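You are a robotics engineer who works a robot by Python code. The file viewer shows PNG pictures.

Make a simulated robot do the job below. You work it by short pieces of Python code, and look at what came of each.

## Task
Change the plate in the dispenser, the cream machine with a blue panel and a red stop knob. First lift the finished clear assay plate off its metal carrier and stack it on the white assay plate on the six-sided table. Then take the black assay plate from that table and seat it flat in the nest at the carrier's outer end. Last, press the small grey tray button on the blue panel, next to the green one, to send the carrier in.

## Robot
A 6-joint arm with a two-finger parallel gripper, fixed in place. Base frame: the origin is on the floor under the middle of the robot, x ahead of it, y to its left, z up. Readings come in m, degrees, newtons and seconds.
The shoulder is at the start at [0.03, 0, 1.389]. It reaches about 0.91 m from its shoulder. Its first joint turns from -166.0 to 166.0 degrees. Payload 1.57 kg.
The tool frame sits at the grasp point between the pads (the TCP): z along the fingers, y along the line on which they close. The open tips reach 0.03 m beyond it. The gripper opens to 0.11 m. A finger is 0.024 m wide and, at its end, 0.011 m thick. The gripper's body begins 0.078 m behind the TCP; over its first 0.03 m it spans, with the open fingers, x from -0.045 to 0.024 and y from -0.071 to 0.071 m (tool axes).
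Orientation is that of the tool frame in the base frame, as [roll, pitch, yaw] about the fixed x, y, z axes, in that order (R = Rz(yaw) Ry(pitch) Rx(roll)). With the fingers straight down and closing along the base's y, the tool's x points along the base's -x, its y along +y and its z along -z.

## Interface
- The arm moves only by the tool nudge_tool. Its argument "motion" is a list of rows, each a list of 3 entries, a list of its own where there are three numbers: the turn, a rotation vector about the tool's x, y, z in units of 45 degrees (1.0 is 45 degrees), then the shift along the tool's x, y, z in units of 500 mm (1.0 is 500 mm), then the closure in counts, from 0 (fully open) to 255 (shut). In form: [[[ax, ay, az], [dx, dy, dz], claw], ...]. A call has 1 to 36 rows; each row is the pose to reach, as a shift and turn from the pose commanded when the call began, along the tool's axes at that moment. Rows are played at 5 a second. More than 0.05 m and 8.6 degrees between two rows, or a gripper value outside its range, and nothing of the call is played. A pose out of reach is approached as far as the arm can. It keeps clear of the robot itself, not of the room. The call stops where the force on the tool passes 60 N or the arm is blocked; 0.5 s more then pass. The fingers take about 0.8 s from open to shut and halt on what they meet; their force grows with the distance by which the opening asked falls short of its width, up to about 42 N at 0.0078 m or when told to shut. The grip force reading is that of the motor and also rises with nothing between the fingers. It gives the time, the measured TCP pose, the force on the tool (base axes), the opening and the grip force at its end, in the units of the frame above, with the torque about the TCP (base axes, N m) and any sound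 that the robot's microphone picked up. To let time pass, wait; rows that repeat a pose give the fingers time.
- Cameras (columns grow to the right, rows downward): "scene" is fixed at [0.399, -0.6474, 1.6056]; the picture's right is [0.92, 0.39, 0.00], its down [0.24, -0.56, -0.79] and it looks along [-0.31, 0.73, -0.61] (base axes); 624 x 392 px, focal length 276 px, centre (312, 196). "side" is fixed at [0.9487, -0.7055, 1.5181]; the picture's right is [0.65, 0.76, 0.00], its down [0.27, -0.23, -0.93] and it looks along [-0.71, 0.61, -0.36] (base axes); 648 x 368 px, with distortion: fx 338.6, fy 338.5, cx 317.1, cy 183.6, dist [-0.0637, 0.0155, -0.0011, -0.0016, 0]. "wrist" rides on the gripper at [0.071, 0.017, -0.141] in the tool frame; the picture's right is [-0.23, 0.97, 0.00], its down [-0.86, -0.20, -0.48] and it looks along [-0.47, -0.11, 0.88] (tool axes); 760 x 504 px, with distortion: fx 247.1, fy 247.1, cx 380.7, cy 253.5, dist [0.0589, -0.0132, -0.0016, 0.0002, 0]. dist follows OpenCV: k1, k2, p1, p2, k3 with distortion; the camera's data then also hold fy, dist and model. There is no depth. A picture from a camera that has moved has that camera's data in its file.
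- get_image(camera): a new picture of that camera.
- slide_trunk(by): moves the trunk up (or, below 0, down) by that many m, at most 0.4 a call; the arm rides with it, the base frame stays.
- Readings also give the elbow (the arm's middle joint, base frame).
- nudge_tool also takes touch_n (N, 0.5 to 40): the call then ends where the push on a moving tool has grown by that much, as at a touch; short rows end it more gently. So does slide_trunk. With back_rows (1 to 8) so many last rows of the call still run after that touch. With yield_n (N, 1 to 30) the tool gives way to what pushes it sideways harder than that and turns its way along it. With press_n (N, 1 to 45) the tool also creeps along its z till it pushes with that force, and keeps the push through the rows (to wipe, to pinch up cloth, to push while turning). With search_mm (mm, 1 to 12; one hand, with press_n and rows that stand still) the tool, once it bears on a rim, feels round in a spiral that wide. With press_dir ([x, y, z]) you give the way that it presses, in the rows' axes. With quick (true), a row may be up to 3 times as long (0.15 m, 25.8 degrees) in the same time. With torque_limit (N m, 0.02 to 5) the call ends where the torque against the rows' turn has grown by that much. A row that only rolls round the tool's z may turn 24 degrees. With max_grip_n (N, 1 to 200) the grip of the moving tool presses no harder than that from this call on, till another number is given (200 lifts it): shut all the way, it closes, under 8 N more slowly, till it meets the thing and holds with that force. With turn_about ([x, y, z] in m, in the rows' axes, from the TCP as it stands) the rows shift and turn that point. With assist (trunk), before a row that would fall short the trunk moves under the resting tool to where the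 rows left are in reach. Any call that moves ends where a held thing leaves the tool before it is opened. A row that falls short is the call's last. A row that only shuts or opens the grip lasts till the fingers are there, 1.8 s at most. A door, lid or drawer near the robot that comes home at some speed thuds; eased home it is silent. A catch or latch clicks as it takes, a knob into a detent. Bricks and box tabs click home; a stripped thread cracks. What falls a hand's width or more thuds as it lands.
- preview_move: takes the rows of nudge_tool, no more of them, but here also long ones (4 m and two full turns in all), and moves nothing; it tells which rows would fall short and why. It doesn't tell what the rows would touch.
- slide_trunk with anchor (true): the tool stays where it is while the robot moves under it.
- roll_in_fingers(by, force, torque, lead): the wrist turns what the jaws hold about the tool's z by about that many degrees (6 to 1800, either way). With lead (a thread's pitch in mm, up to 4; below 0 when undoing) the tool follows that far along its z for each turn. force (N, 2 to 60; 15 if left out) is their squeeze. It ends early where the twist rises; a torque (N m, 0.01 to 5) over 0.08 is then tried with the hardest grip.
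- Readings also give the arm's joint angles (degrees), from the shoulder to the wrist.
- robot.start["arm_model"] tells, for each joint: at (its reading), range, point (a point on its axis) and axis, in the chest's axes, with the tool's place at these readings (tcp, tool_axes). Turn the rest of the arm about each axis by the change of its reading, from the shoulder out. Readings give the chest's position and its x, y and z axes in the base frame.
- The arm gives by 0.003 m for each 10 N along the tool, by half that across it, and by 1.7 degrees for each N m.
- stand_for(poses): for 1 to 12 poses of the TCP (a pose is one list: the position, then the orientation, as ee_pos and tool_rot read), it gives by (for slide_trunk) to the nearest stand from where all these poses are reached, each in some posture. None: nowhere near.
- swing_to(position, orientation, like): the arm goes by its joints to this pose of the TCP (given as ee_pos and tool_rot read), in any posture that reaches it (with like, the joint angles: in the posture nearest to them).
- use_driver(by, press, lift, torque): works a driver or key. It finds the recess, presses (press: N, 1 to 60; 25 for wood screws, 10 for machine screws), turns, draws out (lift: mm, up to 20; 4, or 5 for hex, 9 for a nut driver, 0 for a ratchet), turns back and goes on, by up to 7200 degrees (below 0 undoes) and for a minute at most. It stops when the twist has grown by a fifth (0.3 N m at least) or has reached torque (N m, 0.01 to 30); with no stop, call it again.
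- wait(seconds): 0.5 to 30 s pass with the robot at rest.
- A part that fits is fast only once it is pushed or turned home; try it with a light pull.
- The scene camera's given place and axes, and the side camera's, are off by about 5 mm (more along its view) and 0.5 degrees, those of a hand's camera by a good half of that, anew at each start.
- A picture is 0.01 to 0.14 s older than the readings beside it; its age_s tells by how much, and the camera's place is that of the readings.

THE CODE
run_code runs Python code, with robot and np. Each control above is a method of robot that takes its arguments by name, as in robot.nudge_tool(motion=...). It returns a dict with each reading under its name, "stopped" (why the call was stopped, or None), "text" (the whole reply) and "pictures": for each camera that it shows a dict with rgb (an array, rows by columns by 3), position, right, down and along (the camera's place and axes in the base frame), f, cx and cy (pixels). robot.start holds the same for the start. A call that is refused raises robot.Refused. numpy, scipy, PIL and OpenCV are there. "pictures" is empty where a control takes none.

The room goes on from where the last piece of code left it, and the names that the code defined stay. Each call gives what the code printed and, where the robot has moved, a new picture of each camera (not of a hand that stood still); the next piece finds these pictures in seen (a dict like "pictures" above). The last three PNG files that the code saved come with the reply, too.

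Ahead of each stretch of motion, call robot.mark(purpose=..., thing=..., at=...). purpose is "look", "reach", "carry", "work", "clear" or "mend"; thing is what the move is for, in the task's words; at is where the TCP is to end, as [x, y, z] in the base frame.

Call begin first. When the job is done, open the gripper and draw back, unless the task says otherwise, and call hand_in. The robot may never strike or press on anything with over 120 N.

Request:
begin()

```text
The code runs in /workdir/runs/start0.
clock: 0.0
ee_pos: [0.2093, -0.4212, 1.4523]
tool_rot: [180.0, 0.0, 179.9]
contact_force: [0.5, 0.5, 0.1]
wrist_torque: [0.02, 0.02, -0.02]
finger_gap: 0.1102
gripper_force: 0.0
joint angles: [67.1, 17.6, 0.0, 80.7, -30.0, 98.1, -97.0]
elbow: [0.0848, -0.1306, 1.7048]
trunk travel left (down, up): [-0.382, 0.208]
chest position: [-0.0004, 0.0005, 1.3888]
chest axes: [[1.0, 0.0002, 0.0], [-0.0002, 1.0, 0.0], [0.0, 0.0, 1.0]]
at 0 s; pictures: scene, wrist, side
```

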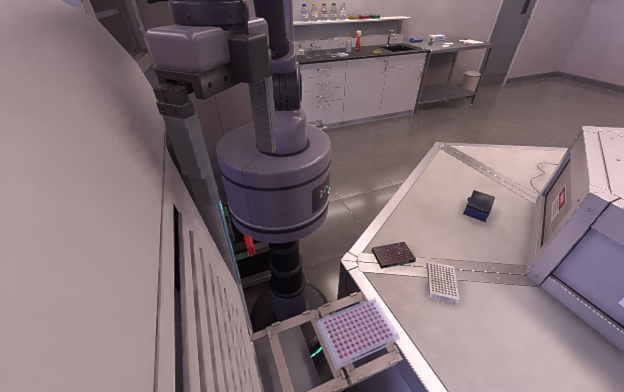

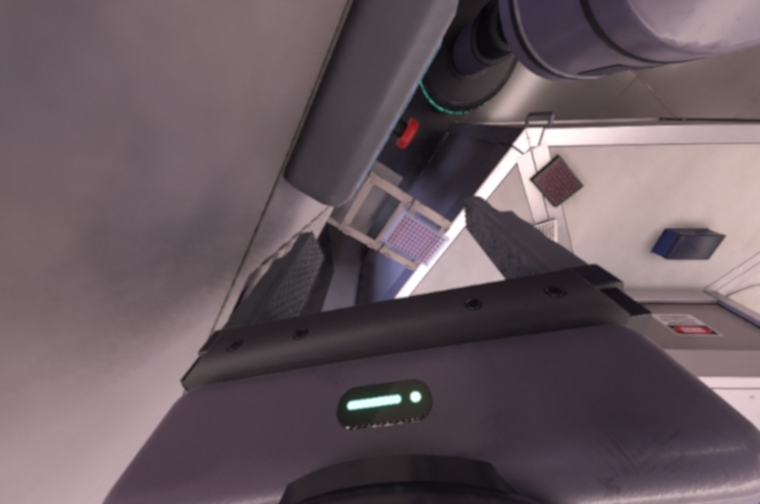

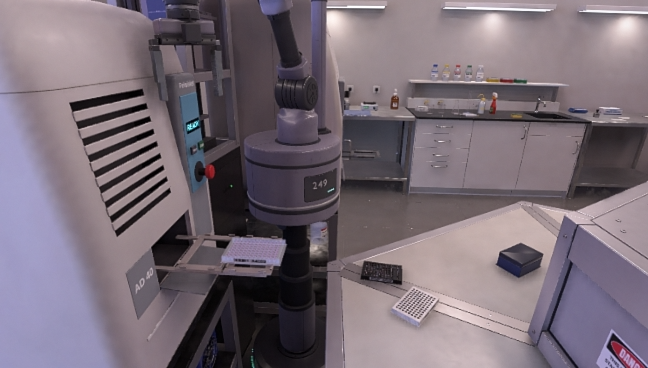

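```python
import cv2, os
from PIL import Image
print(robot.start.keys())
print(robot.start['arm_model'])
P=robot.start['pictures']
for k,v in P.items():
    print(k,{a:(b if a!='rgb' else b.shape) for a,b in v.items()})
def crop(pic,box,s,name):
    im=Image.fromarray(pic['rgb'] if isinstance(pic,dict) else pic).crop(box)
    im=im.resize((im.width*s,im.height*s),Image.BICUBIC); im.save(name)
crop(P['scene'],(0,0,624,392),2,'a.png')
crop(P['side'],(0,0,648,368),2,'b.png')
crop(P['wrist'],(0,0,760,504),2,'c.png')
```

```text
dict_keys(['stopped', 'text', 'clock', 'ee_pos', 'tool_rot', 'contact_force', 'wrist_torque', 'finger_gap', 'gripper_force', 'joint angles', 'elbow', 'trunk travel left (down, up)', 'chest position', 'chest axes', 'pictures', 'arm_model'])
{'at': [67.08, 17.62, 0.0, 80.68, -29.95, 98.1, -97.03], 'range': [[-164.0, 164.0], [-84.0, 118.0], [0.0, 0.0], [2.0, 147.0], [-164.0, 164.0], [-164.0, 164.0], [-172.0, 172.0]], 'point': [[0.03, 0.0, -0.1619], [0.03, 0.0, 0.0], [0.0421, -0.0287, 0.0981], [0.084, -0.1277, 0.316], [0.1251, -0.225, 0.3375], [0.2082, -0.4213, 0.3064], [0.2082, -0.4213, 0.2364]], 'axis': [[0.0, 0.0, -1.0], [0.921, 0.3895, 0.0], [0.0, 0.0, 0.0], [0.921, 0.3895, 0.0], [0.3854, -0.9114, -0.1444], [0.8595, -0.1061, -0.5001], [0.0001, 0.0, -1.0]], 'slides': [False, False, False, False, False, False, False], 'tcp': [0.2082, -0.4213, 0.0634], 'tool_axes': [[-1.0, 0.0001, -0.0001], [0.0001, 1.0, 0.0], [0.0001, 0.0, -1.0]]}
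scene {'position': array([ 0.399 , -0.6474,  1.6056]), 'right': array([0.9216, 0.3881, 0.    ]), 'down': array([ 0.237 , -0.5627, -0.792 ]), 'along': array([-0.3074,  0.7299, -0.6106]), 'f': 275.5, 'cx': 312.0, 'cy': 196.0, 'age_s': 0.129, 'rgb': (392, 624, 3)}
wrist {'position': array([ 0.1381, -0.405 ,  1.5934]), 'right': array([ 0.2283,  0.9736, -0.0018]), 'down': array([ 0.8551, -0.1997,  0.4785]), 'along': array([ 0.4655, -0.1109, -0.8781]), 'f': 247.1, 'cx': 380.7, 'cy': 253.5, 'fy': 247.1, 'dist': array([ 0.0589, -0.0132, -0.0016,  0.0002,  0.    ]), 'model': 'radial', 'age_s': 0.109, 'rgb': (504, 760, 3)}
side {'position': array([ 0.9487, -0.7055,  1.5181]), 'right': array([0.6483, 0.7614, 0.    ]), 'down': array([ 0.2728, -0.2323, -0.9336]), 'along': array([-0.7108,  0.6053, -0.3583]), 'f': 338.6, 'cx': 317.1, 'cy': 183.6, 'fy': 338.5, 'dist': array([-0.0637,  0.0155, -0.0011, -0.0016,  0.    ]), 'model': 'radial', 'age_s': 0.116, 'rgb': (368, 648, 3)}
at 0 s; pictures: a.png, b.png, c.png
```

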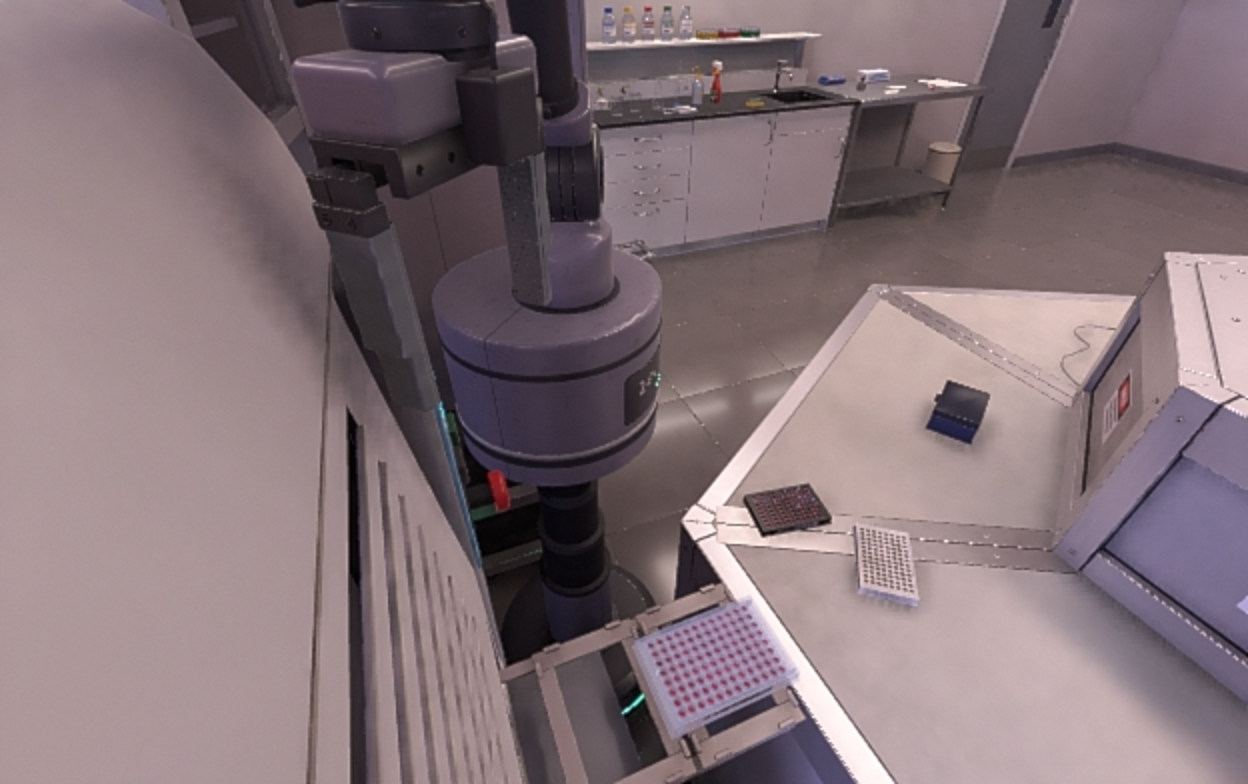

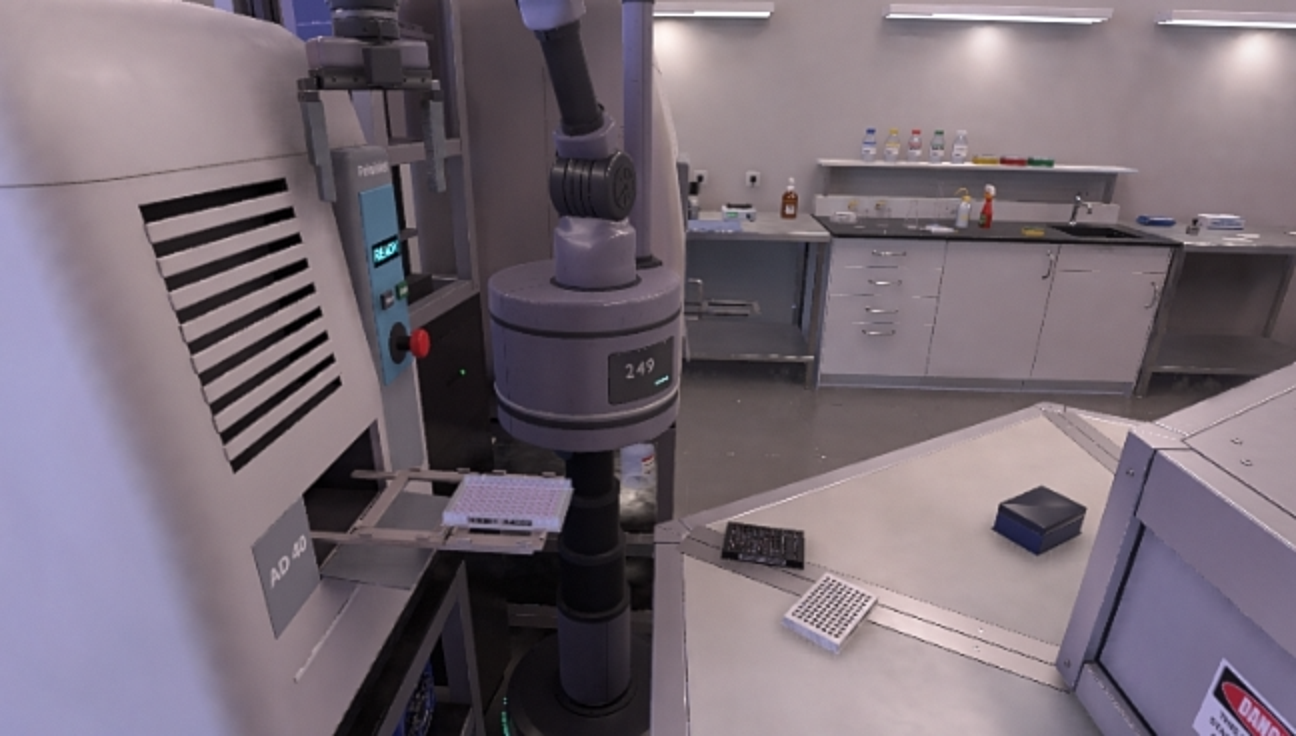

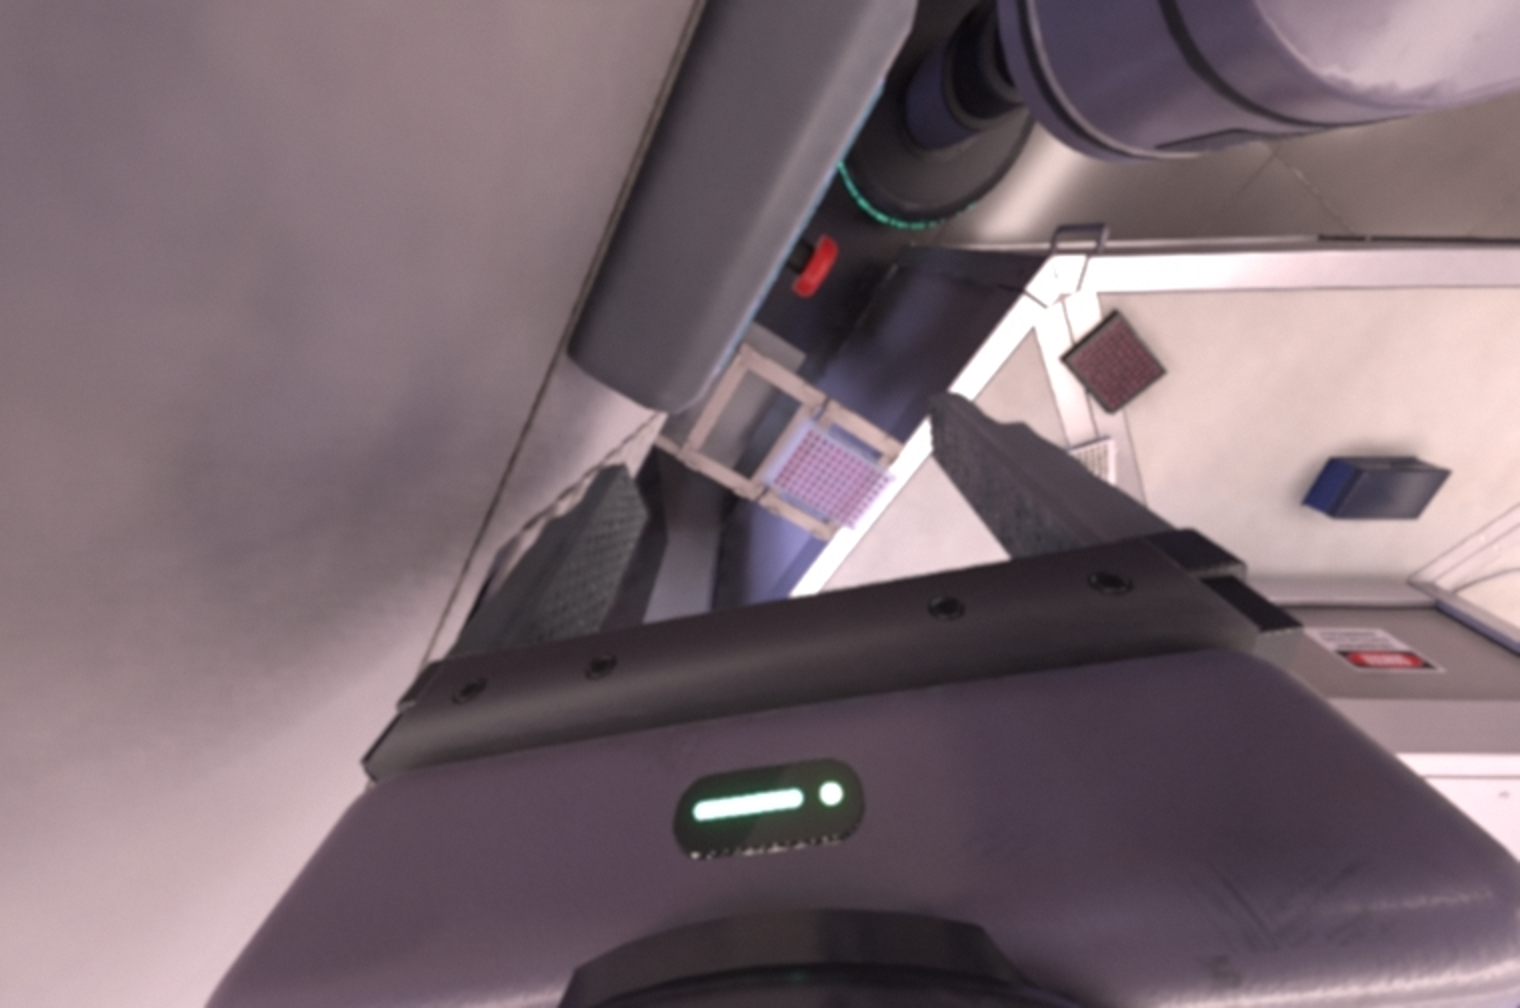

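```python
from PIL import ImageDraw
from scipy.spatial.transform import Rotation as Rot
from scipy.optimize import least_squares
np.set_printoptions(precision=4,suppress=True)
def K(p): return np.array([[p['f'],0,p['cx']],[0,p.get('fy',p['f']),p['cy']],[0,0,1.]])
def D(p): return np.array(p.get('dist',np.zeros(5)),float)
def Rc(p):
    M=np.array([p['right'],p['down'],p['along']]).T
    u,s,v=np.linalg.svd(M); return u@v
def ray(p,uv):
    n=cv2.undistortPoints(np.array([[uv]],float),K(p),D(p))[0,0]
    d=Rc(p)@np.array([n[0],n[1],1]); return d/np.linalg.norm(d)
def proj(p,X):
    X=np.atleast_2d(np.array(X,float)); Xc=(X-p['position'])@Rc(p)
    return cv2.projectPoints(Xc,np.zeros(3),np.zeros(3),K(p),D(p))[0][:,0]
def onz(p,uv,z):
    d=ray(p,uv); return p['position']+d*(z-p['position'][2])/d[2]
def tri(obs):
    A=np.zeros((3,3));b=np.zeros(3)
    for p,uv in obs:
        d=ray(p,uv);M=np.eye(3)-np.outer(d,d);A+=M;b+=M@p['position']
    X=np.linalg.solve(A,b)
    return X,[np.round(proj(p,X)[0]-uv,1) for p,uv in obs]
def zoom(pic,box,s,name,pts=None,lines=None,step=10,gamma=1.0):
    # pixel centres at integer coords
    a=pic['rgb']
    if gamma!=1: a=(255*(a/255.)**gamma).astype(np.uint8)
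    im=Image.fromarray(a).crop(box); im=im.resize((im.width*s,im.height*s),Image.BICUBIC)
    d=ImageDraw.Draw(im)
    f=lambda u,v:((u-box[0]+.5)*s,(v-box[1]+.5)*s)
    for u in range((box[0]//step+1)*step,box[2],step):
        x=f(u,0)[0]; d.line([(x,0),(x,7)],fill='yellow'); d.text((x+2,7),str(u),fill='yellow')
    for v in range((box[1]//step+1)*step,box[3],step):
        y=f(0,v)[1]; d.line([(0,y),(7,y)],fill='yellow'); d.text((9,y-5),str(v),fill='yellow')
    if pts is not None:
        for u,v in pts:
            x,y=f(u,v); d.ellipse([x-2,y-2,x+2,y+2],outline='lime')
    if lines is not None:
        for L in lines: d.line([f(*q) for q in L],fill='lime')
    im.save(name)
zoom(P['scene'],(240,280,420,392),8,'a.png')
zoom(P['side'],(145,220,305,300),9,'b.png')
zoom(P['wrist'],(320,160,470,280),9,'c.png')
```

```text
at 0 s; pictures: a.png, b.png, c.png
```

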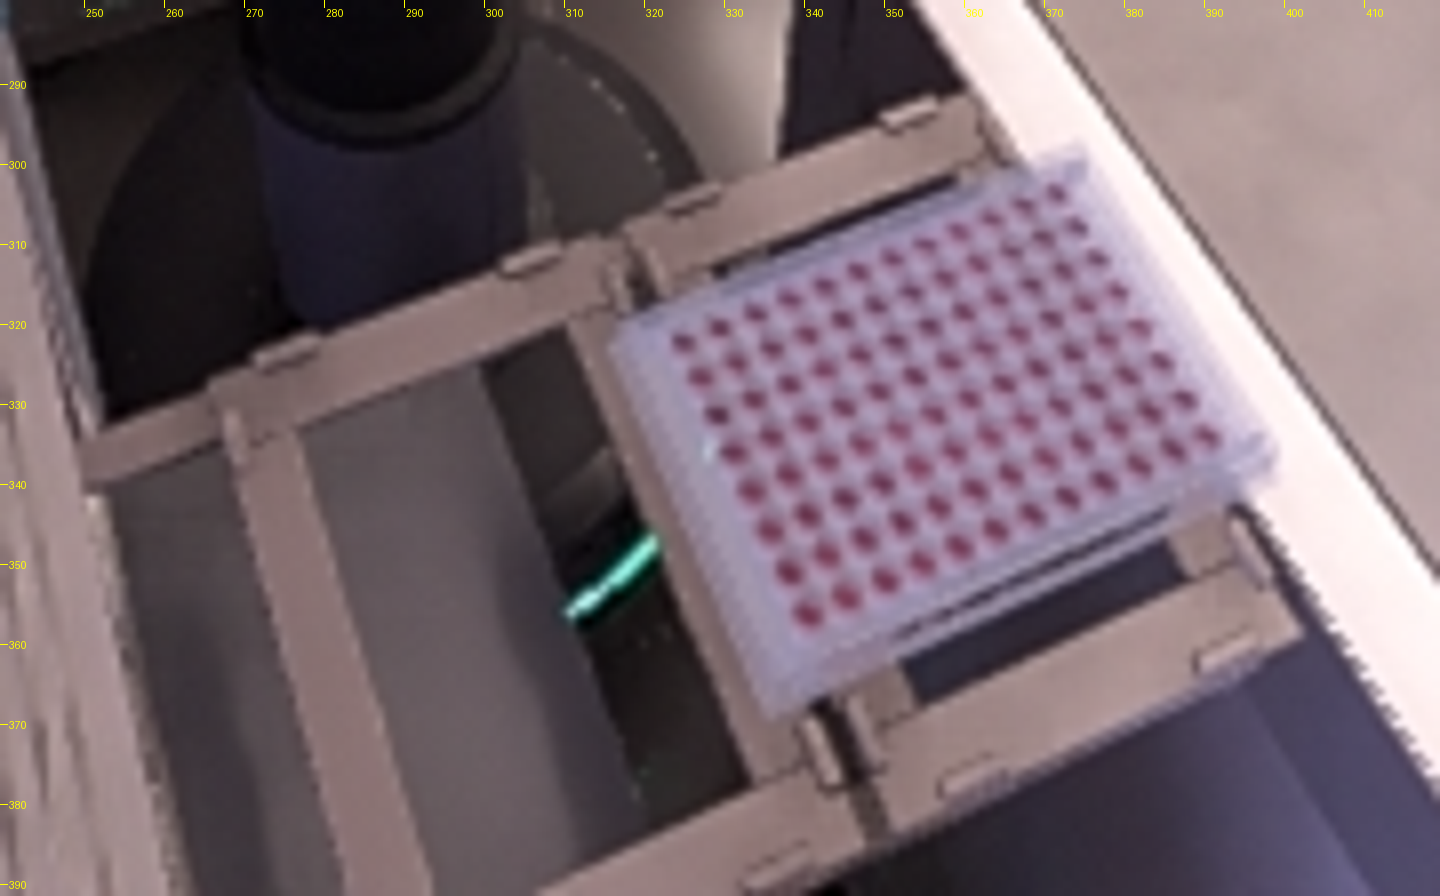

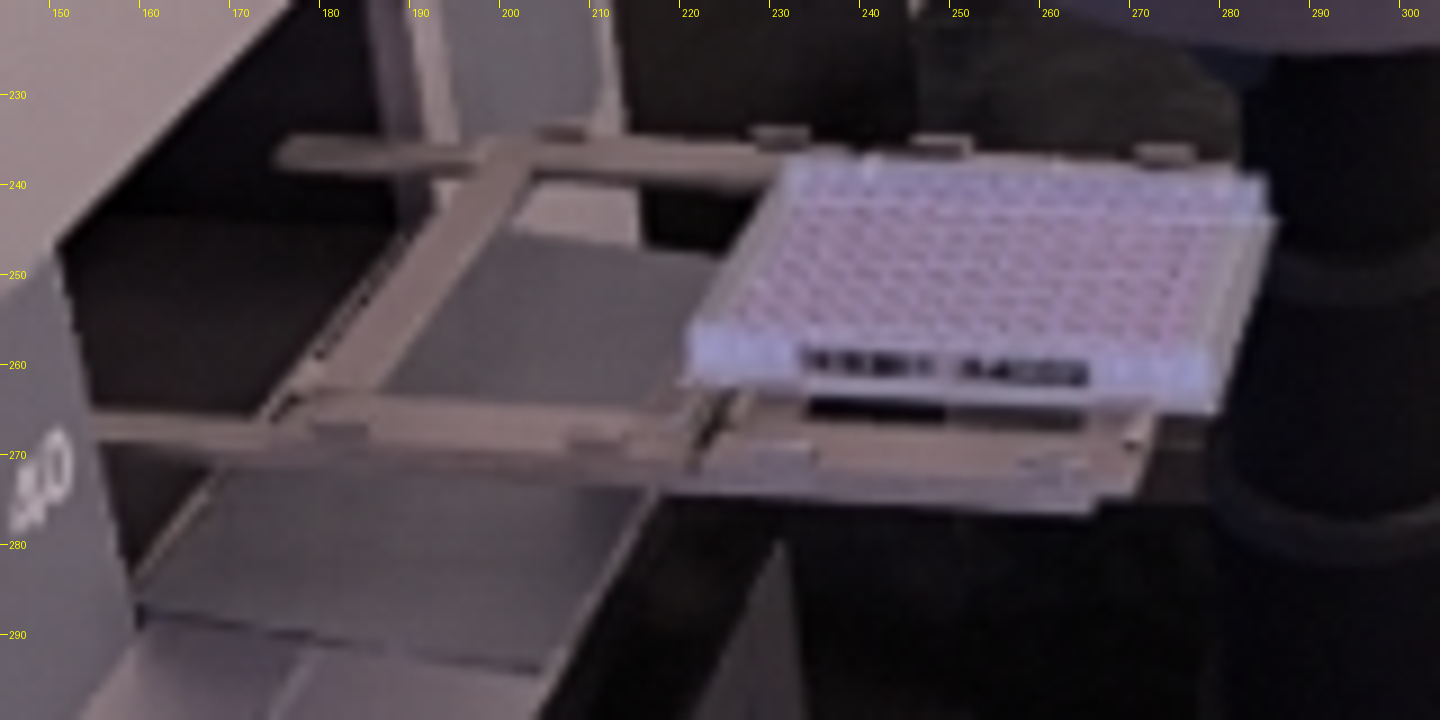

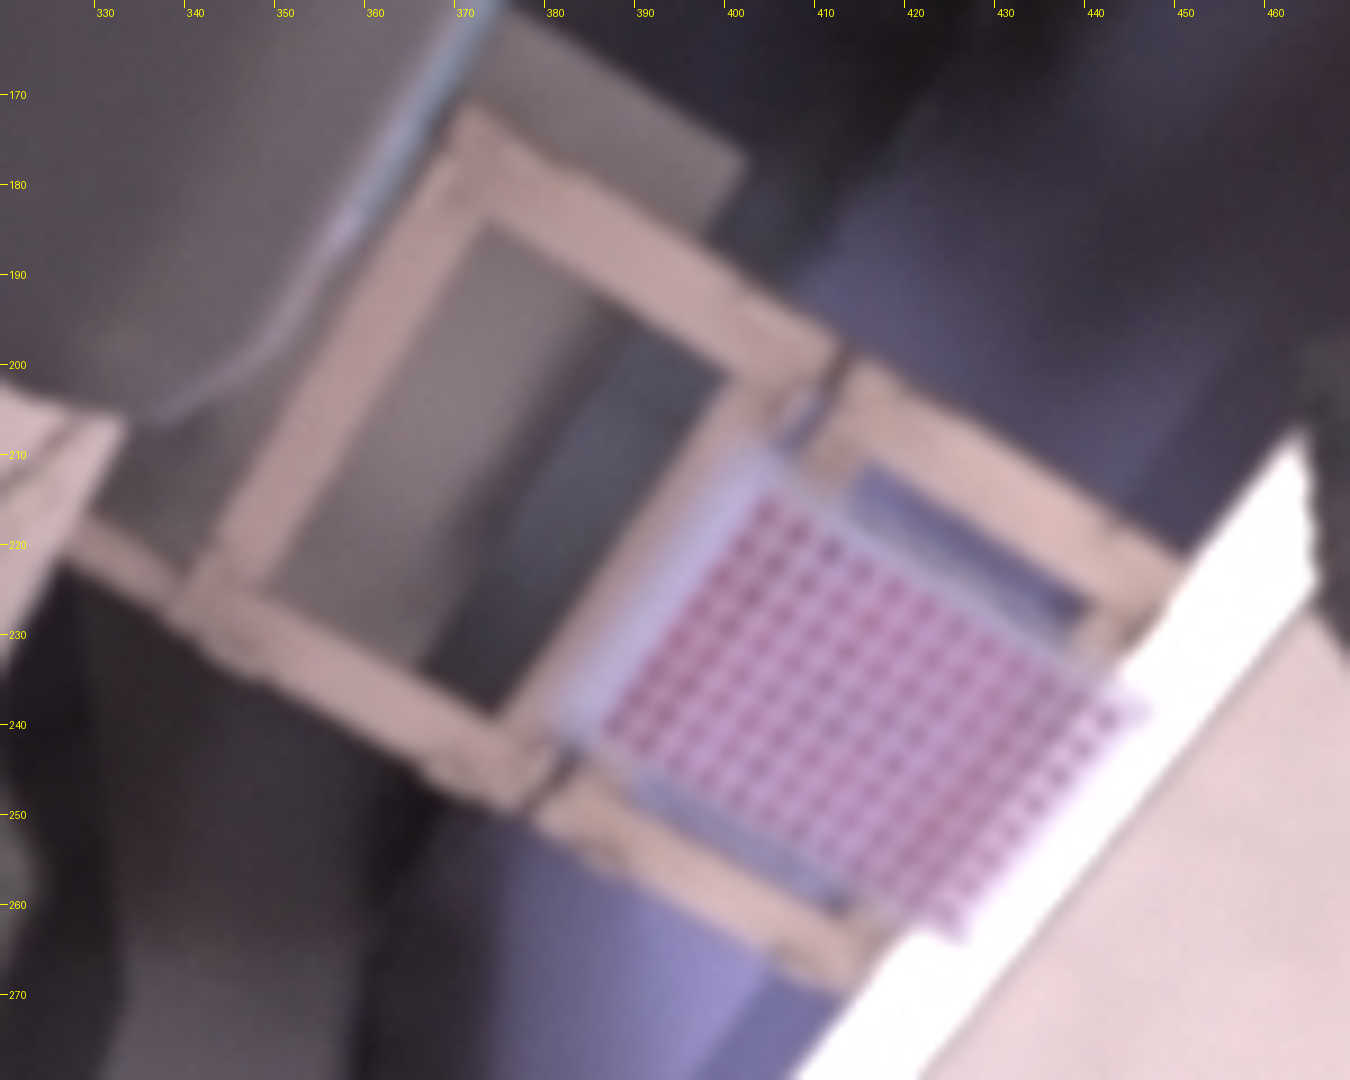

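```python
S,Sd,W=P['scene'],P['side'],P['wrist']
def zz(box,s): return lambda x,y:np.array([box[0]+x/s-.5,box[1]+y/s-.5])
a=zz((240,280),8);b=zz((145,220),9);c=zz((320,160),9)
for n,o in dict(A=[(S,a(683,343)),(W,c(769,510))],B=[(S,a(1057,194)),(W,c(1109,714))],C=[(S,a(1207,436)),(W,c(950,925))],D=[(S,a(808,614)),(W,c(612,727))],
  farout=[(S,a(968,92)),(W,c(1185,562)),(Sd,b(1232,162))],
  nearout=[(S,a(1303,630)),(W,c(850,992)),(Sd,b(1140,482))],
  innerwin_far_in=[(S,a(298,428)),(W,c(490,220)),(Sd,b(530,180))],
  neargap=[(S,a(877,835)),(W,c(525,815)),(Sd,b(693,468))],
  pl_near_out_bot=[(S,a(1275,472)),(Sd,b(1219,414))],
  pl_near_in_bot=[(S,a(772,720)),(Sd,b(686,386))],
  pl_far_out_top=[(S,a(1085,146)),(Sd,b(1266,176))],
  tab1=[(S,a(287,352)),(Sd,b(563,128))],
  tab2=[(S,a(531,256)),(Sd,b(781,131))],
  tab3=[(S,a(692,195)),(Sd,b(943,139))],
  tab4=[(S,a(908,111)),(Sd,b(1165,149))],
  tab5=[(S,a(975,775)),(Sd,b(778,448))],
  tab6=[(S,a(1226,653)),(Sd,b(1055,463))],
  ).items(): print(n,*tri(o))
zoom(S,(335,225,485,315),9,'a.png')
zoom(Sd,(325,245,475,335),9,'b.png')
zoom(W,(500,130,620,250),9,'c.png')
```

```text
A [ 0.3202 -0.3979  1.1105] [array([ 0.2, -0.1]), array([-0.2, -0.1])]
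B [ 0.3905 -0.3276  1.1093] [array([-0.2,  0.1]), array([0.2, 0.1])]
C [ 0.4355 -0.3743  1.1147] [array([ 0.5, -0.3]), array([-0.4, -0.3])]
D [ 0.3648 -0.4439  1.1129] [array([-0.1,  0.1]), array([0.1, 0. ])]
farout [ 0.3584 -0.3091  1.109 ] [array([-2.5, -0.3]), array([-1. ,  1.5]), array([1.8, 0. ])]
nearout [ 0.4578 -0.404   1.1062] [array([-2.2, -0.6]), array([-1.1,  0.9]), array([1.9, 0. ])]
innerwin_far_in [ 0.2436 -0.4503  1.1064] [array([-1.8,  0.4]), array([-3.1,  0.5]), array([ 3.7, -0.4])]
neargap [ 0.3872 -0.4755  1.1051] [array([-1.7,  0.2]), array([-2. ,  0.5]), array([ 3.1, -0.4])]
pl_near_out_bot [ 0.4497 -0.3786  1.1111] [array([-0.6,  1.6]), array([ 1.1, -0.9])]
pl_near_in_bot [ 0.3641 -0.469   1.1134] [array([-0.9,  2. ]), array([ 1.3, -0.8])]
pl_far_out_top [ 0.3942 -0.3265  1.1286] [array([-0.3,  0.7]), array([ 0.5, -0.5])]
tab1 [ 0.2394 -0.4433  1.119 ] [array([-1.1,  2. ]), array([ 1.4, -0.9])]
tab2 [ 0.2814 -0.4014  1.121 ] [array([-0.9,  1.6]), array([ 1.1, -0.8])]
tab3 [ 0.3102 -0.3704  1.1193] [array([-0.6,  1.1]), array([ 0.8, -0.6])]
tab4 [ 0.3515 -0.3282  1.1189] [array([-0.5,  1.1]), array([ 0.7, -0.6])]
tab5 [ 0.404  -0.4649  1.1166] [array([-1. ,  2.6]), array([ 1.7, -1.1])]
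tab6 [ 0.446  -0.4206  1.1143] [array([-0.5,  1.4]), array([ 0.9, -0.7])]
at 0 s; pictures: a.png, b.png, c.png
```

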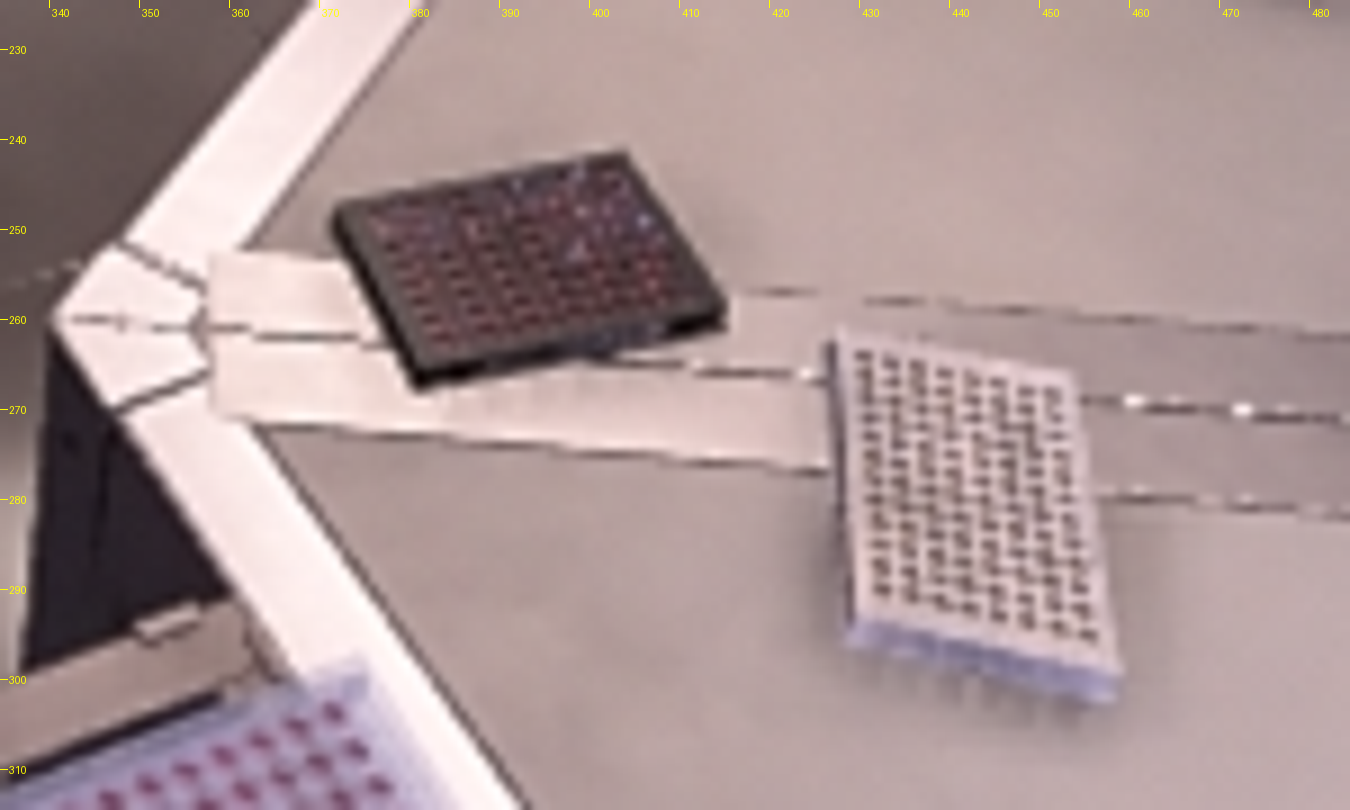

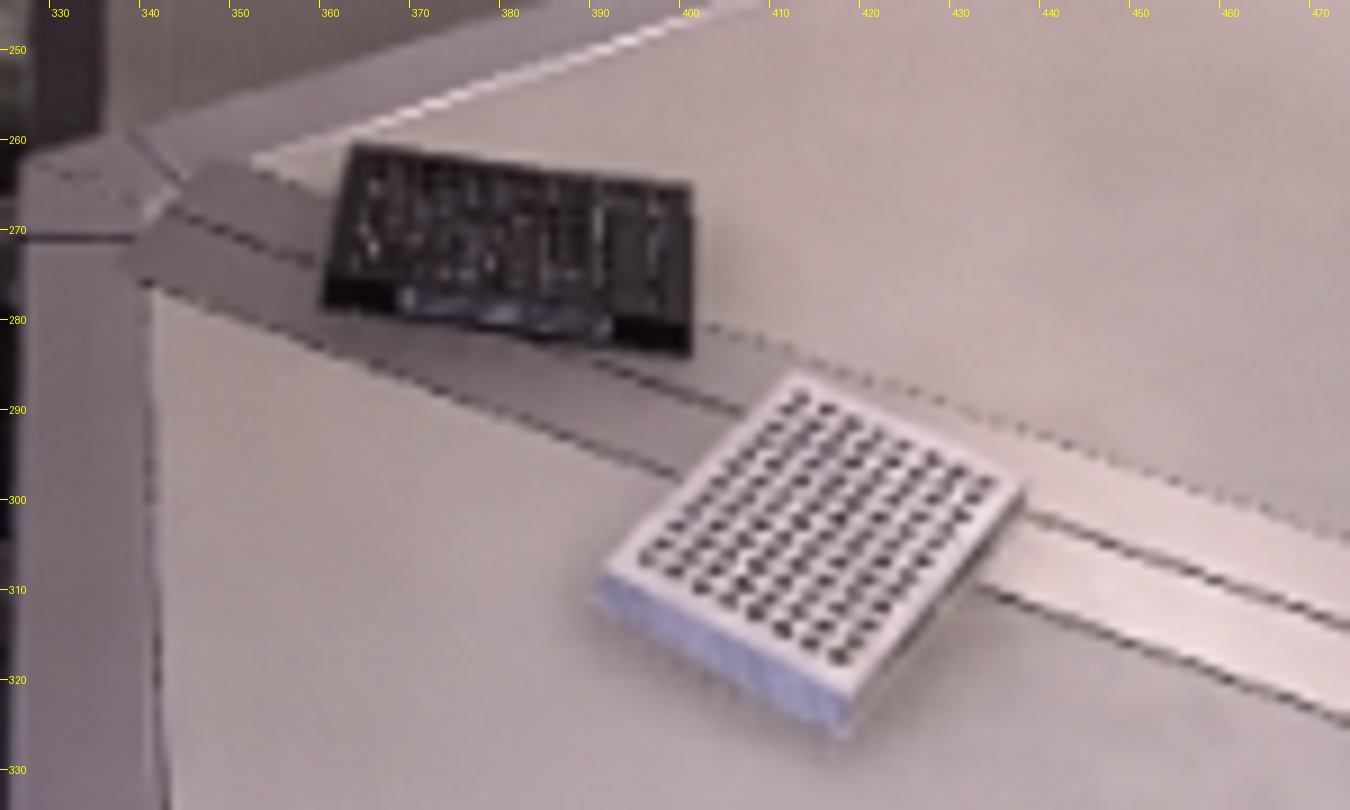

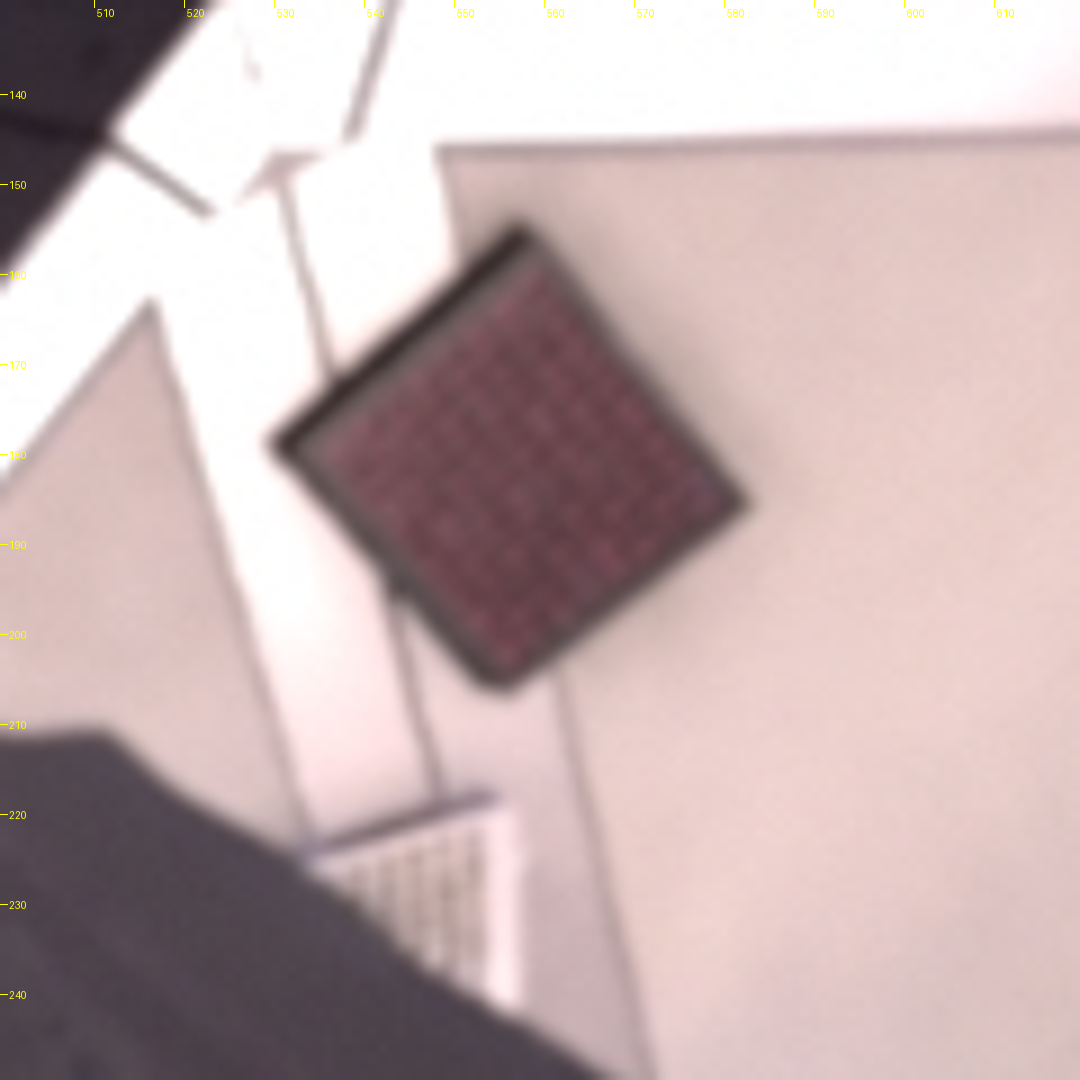

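```python
a2=zz((335,225),9);b2=zz((325,245),9);c2=zz((500,130),9)
for n,o in dict(k1=[(S,a2(337,205)),(Sd,b2(352,142)),(W,c2(528,235))],
 k2=[(S,a2(624,150)),(Sd,b2(692,184)),(W,c2(755,505))],
 k3=[(S,a2(727,303)),(Sd,b2(692,320)),(W,c2(507,700))],
 k4=[(S,a2(420,368)),(Sd,b2(324,277)),(W,c2(285,455))],
 w1=[(S,a2(864,357)),(Sd,b2(797,399))],
 w2=[(S,a2(1052,396)),(Sd,b2(985,484))],
 w3=[(S,a2(1088,635)),(Sd,b2(841,657))],
 w4=[(S,a2(881,590)),(Sd,b2(649,558))],
 t1=[(S,a2(253,425)),(Sd,b2(152,288)),(W,c2(152,298))],
 t2=[(S,a2(240,250)),(Sd,b2(250,162)),(W,c2(436,147))],
  ).items(): print(n,*tri(o))
zoom(Sd,(140,60,250,210),7,'a.png')
zoom(S,(190,180,290,300),8,'b.png')
zoom(W,(330,20,460,210),6,'c.png')
```

```text
k1 [0.3364 0.0184 0.892 ] [array([-1.2,  0.2]), array([ 0.8, -0.2]), array([-0.3,  0.9])]
k2 [0.4331 0.0912 0.8912] [array([-1.,  0.]), array([ 0.8, -0.3]), array([-0.6,  0.7])]
k3 [0.4796 0.0285 0.8904] [array([-0.8,  0.3]), array([ 0.8, -0.4]), array([-0.4,  0.4])]
k4 [ 0.3825 -0.0443  0.8903] [array([-0.8,  0.3]), array([ 1.2, -0.7]), array([-1. ,  0.3])]
w1 [0.5284 0.017  0.8941] [array([-0.4,  0.8]), array([ 0.6, -0.8])]
w2 [0.5906 0.0264 0.8931] [array([-0.3,  0.7]), array([ 0.5, -0.7])]
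w3 [ 0.6035 -0.0687  0.8918] [array([-0.3,  0.7]), array([ 0.6, -0.7])]
w4 [ 0.5412 -0.0766  0.8915] [array([-0.3,  0.7]), array([ 0.5, -0.6])]
t1 [ 0.3318 -0.0758  0.8718] [array([-0.9,  0. ]), array([ 1.1, -0.5]), array([-1. ,  0.5])]
t2 [ 0.3075 -0.0033  0.8784] [array([-0.7, -0.2]), array([ 0.9, -0.3]), array([-1.2,  0.5])]
at 0 s; pictures: a.png, b.png, c.png
```

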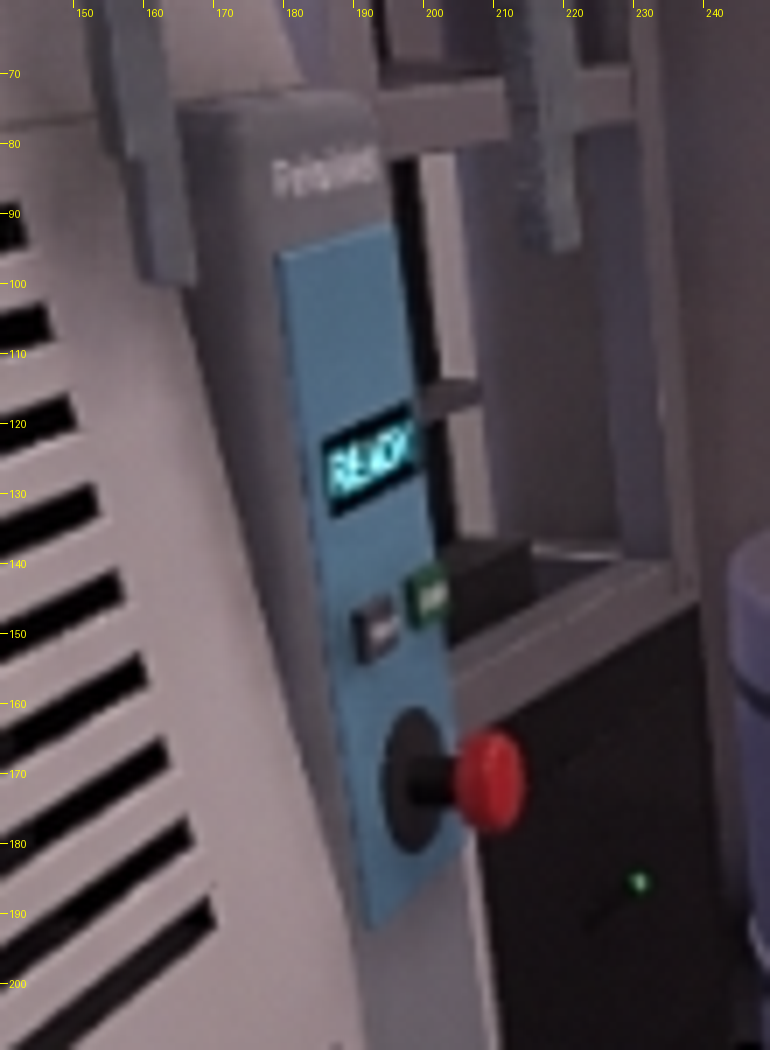

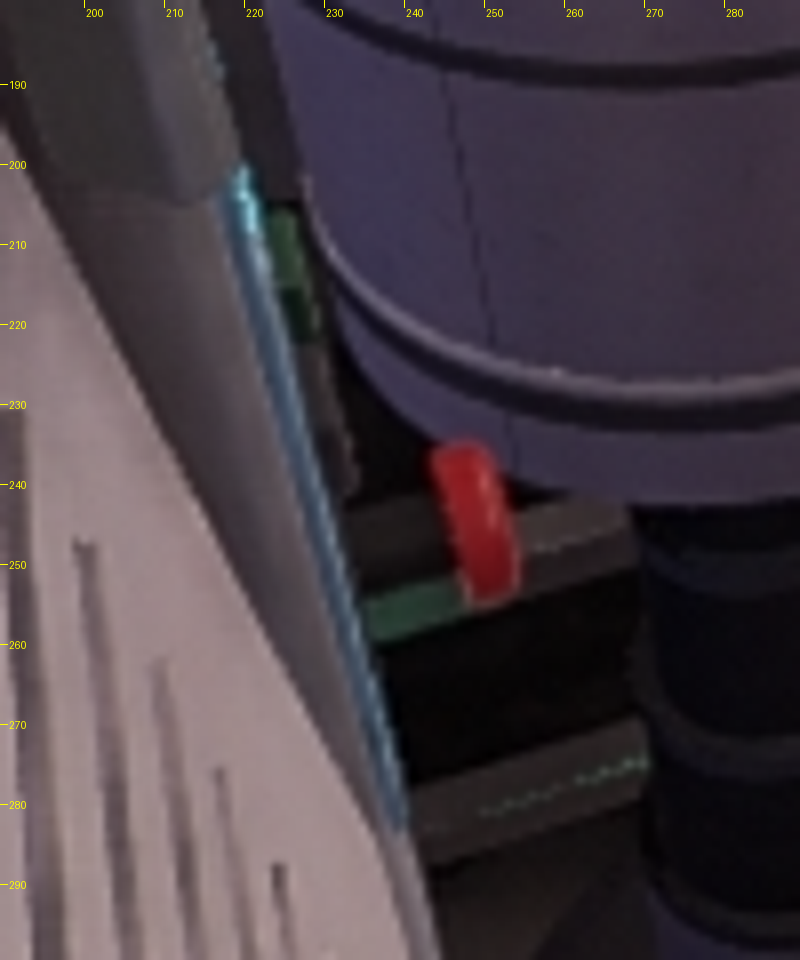

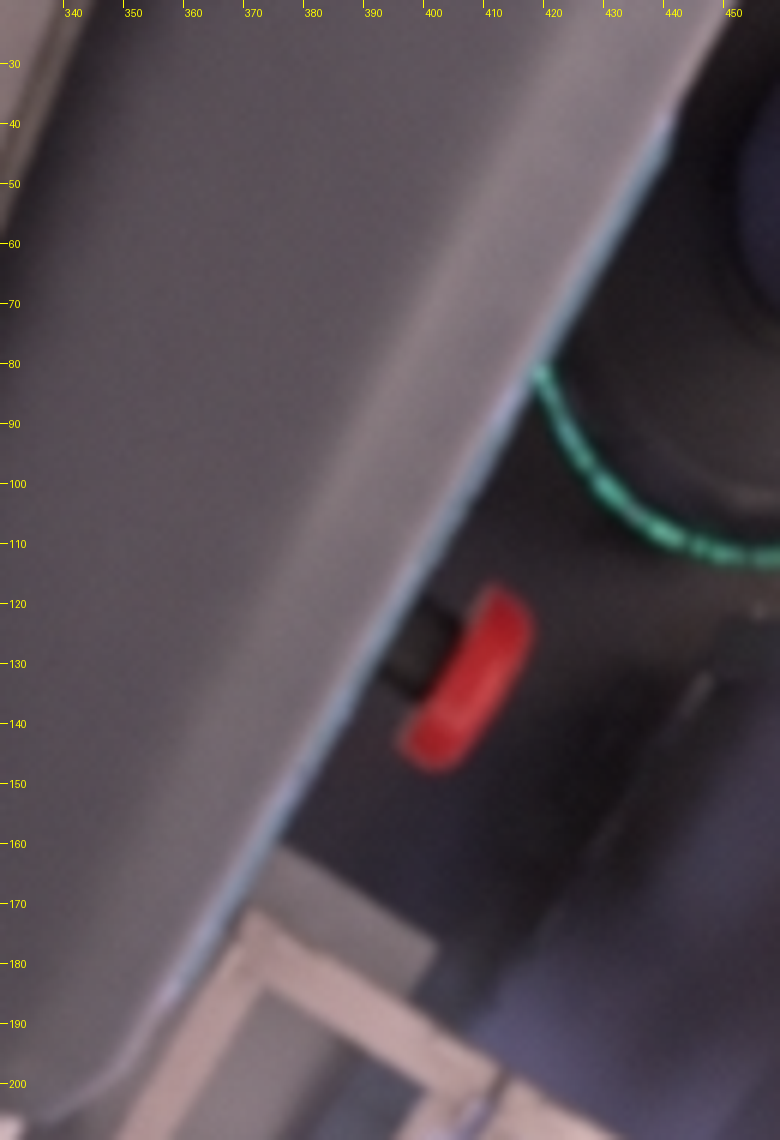

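```python
a3=zz((190,180),8);b3=zz((140,60),7);c3=zz((330,20),6)
for n,o in dict(red=[(S,a3(476,522)),(Sd,b3(490,782)),(W,c3(466,678))],
 green=[(S,a3(302,275)),(Sd,b3(433,596))],
 grey=[(S,a3(343,425)),(Sd,b3(383,631))],
 pbl=[(S,a3(402,830)),(Sd,b3(372,928))],
  ).items(): print(n,*tri(o))
def Rt(r): return Rot.from_euler('xyz',r['tool_rot'],degrees=True).as_matrix()
r=robot.start
def fingerpts(r):
    R=Rt(r);g=r['finger_gap']/2
    return np.array([np.array(r['ee_pos'])+R@np.array([x,s*(g+t),0.03]) for s in(-1,1) for x in(-.012,.012) for t in (0,.011)])
fp=fingerpts(r)
zoom(S,(140,0,320,220),5,'a.png',proj(S,fp))
zoom(Sd,(130,0,250,120),8,'b.png',proj(Sd,fp))
zoom(W,(220,170,600,340),4,'c.png',proj(W,fp),step=20)
```

```text
red [ 0.163  -0.3835  1.2411] [array([-2. , -1.2]), array([3.2, 0.3]), array([-5. ,  1.6])]
green [ 0.1431 -0.3945  1.3105] [array([-0.8,  1.3]), array([ 0.7, -0.6])]
grey [ 0.1753 -0.4256  1.3097] [array([-0.8,  1.3]), array([ 0.7, -0.6])]
pbl [ 0.1807 -0.4438  1.2084] [array([-1.2,  1.9]), array([ 1.2, -0.8])]
at 0 s; pictures: a.png, b.png, c.png
```

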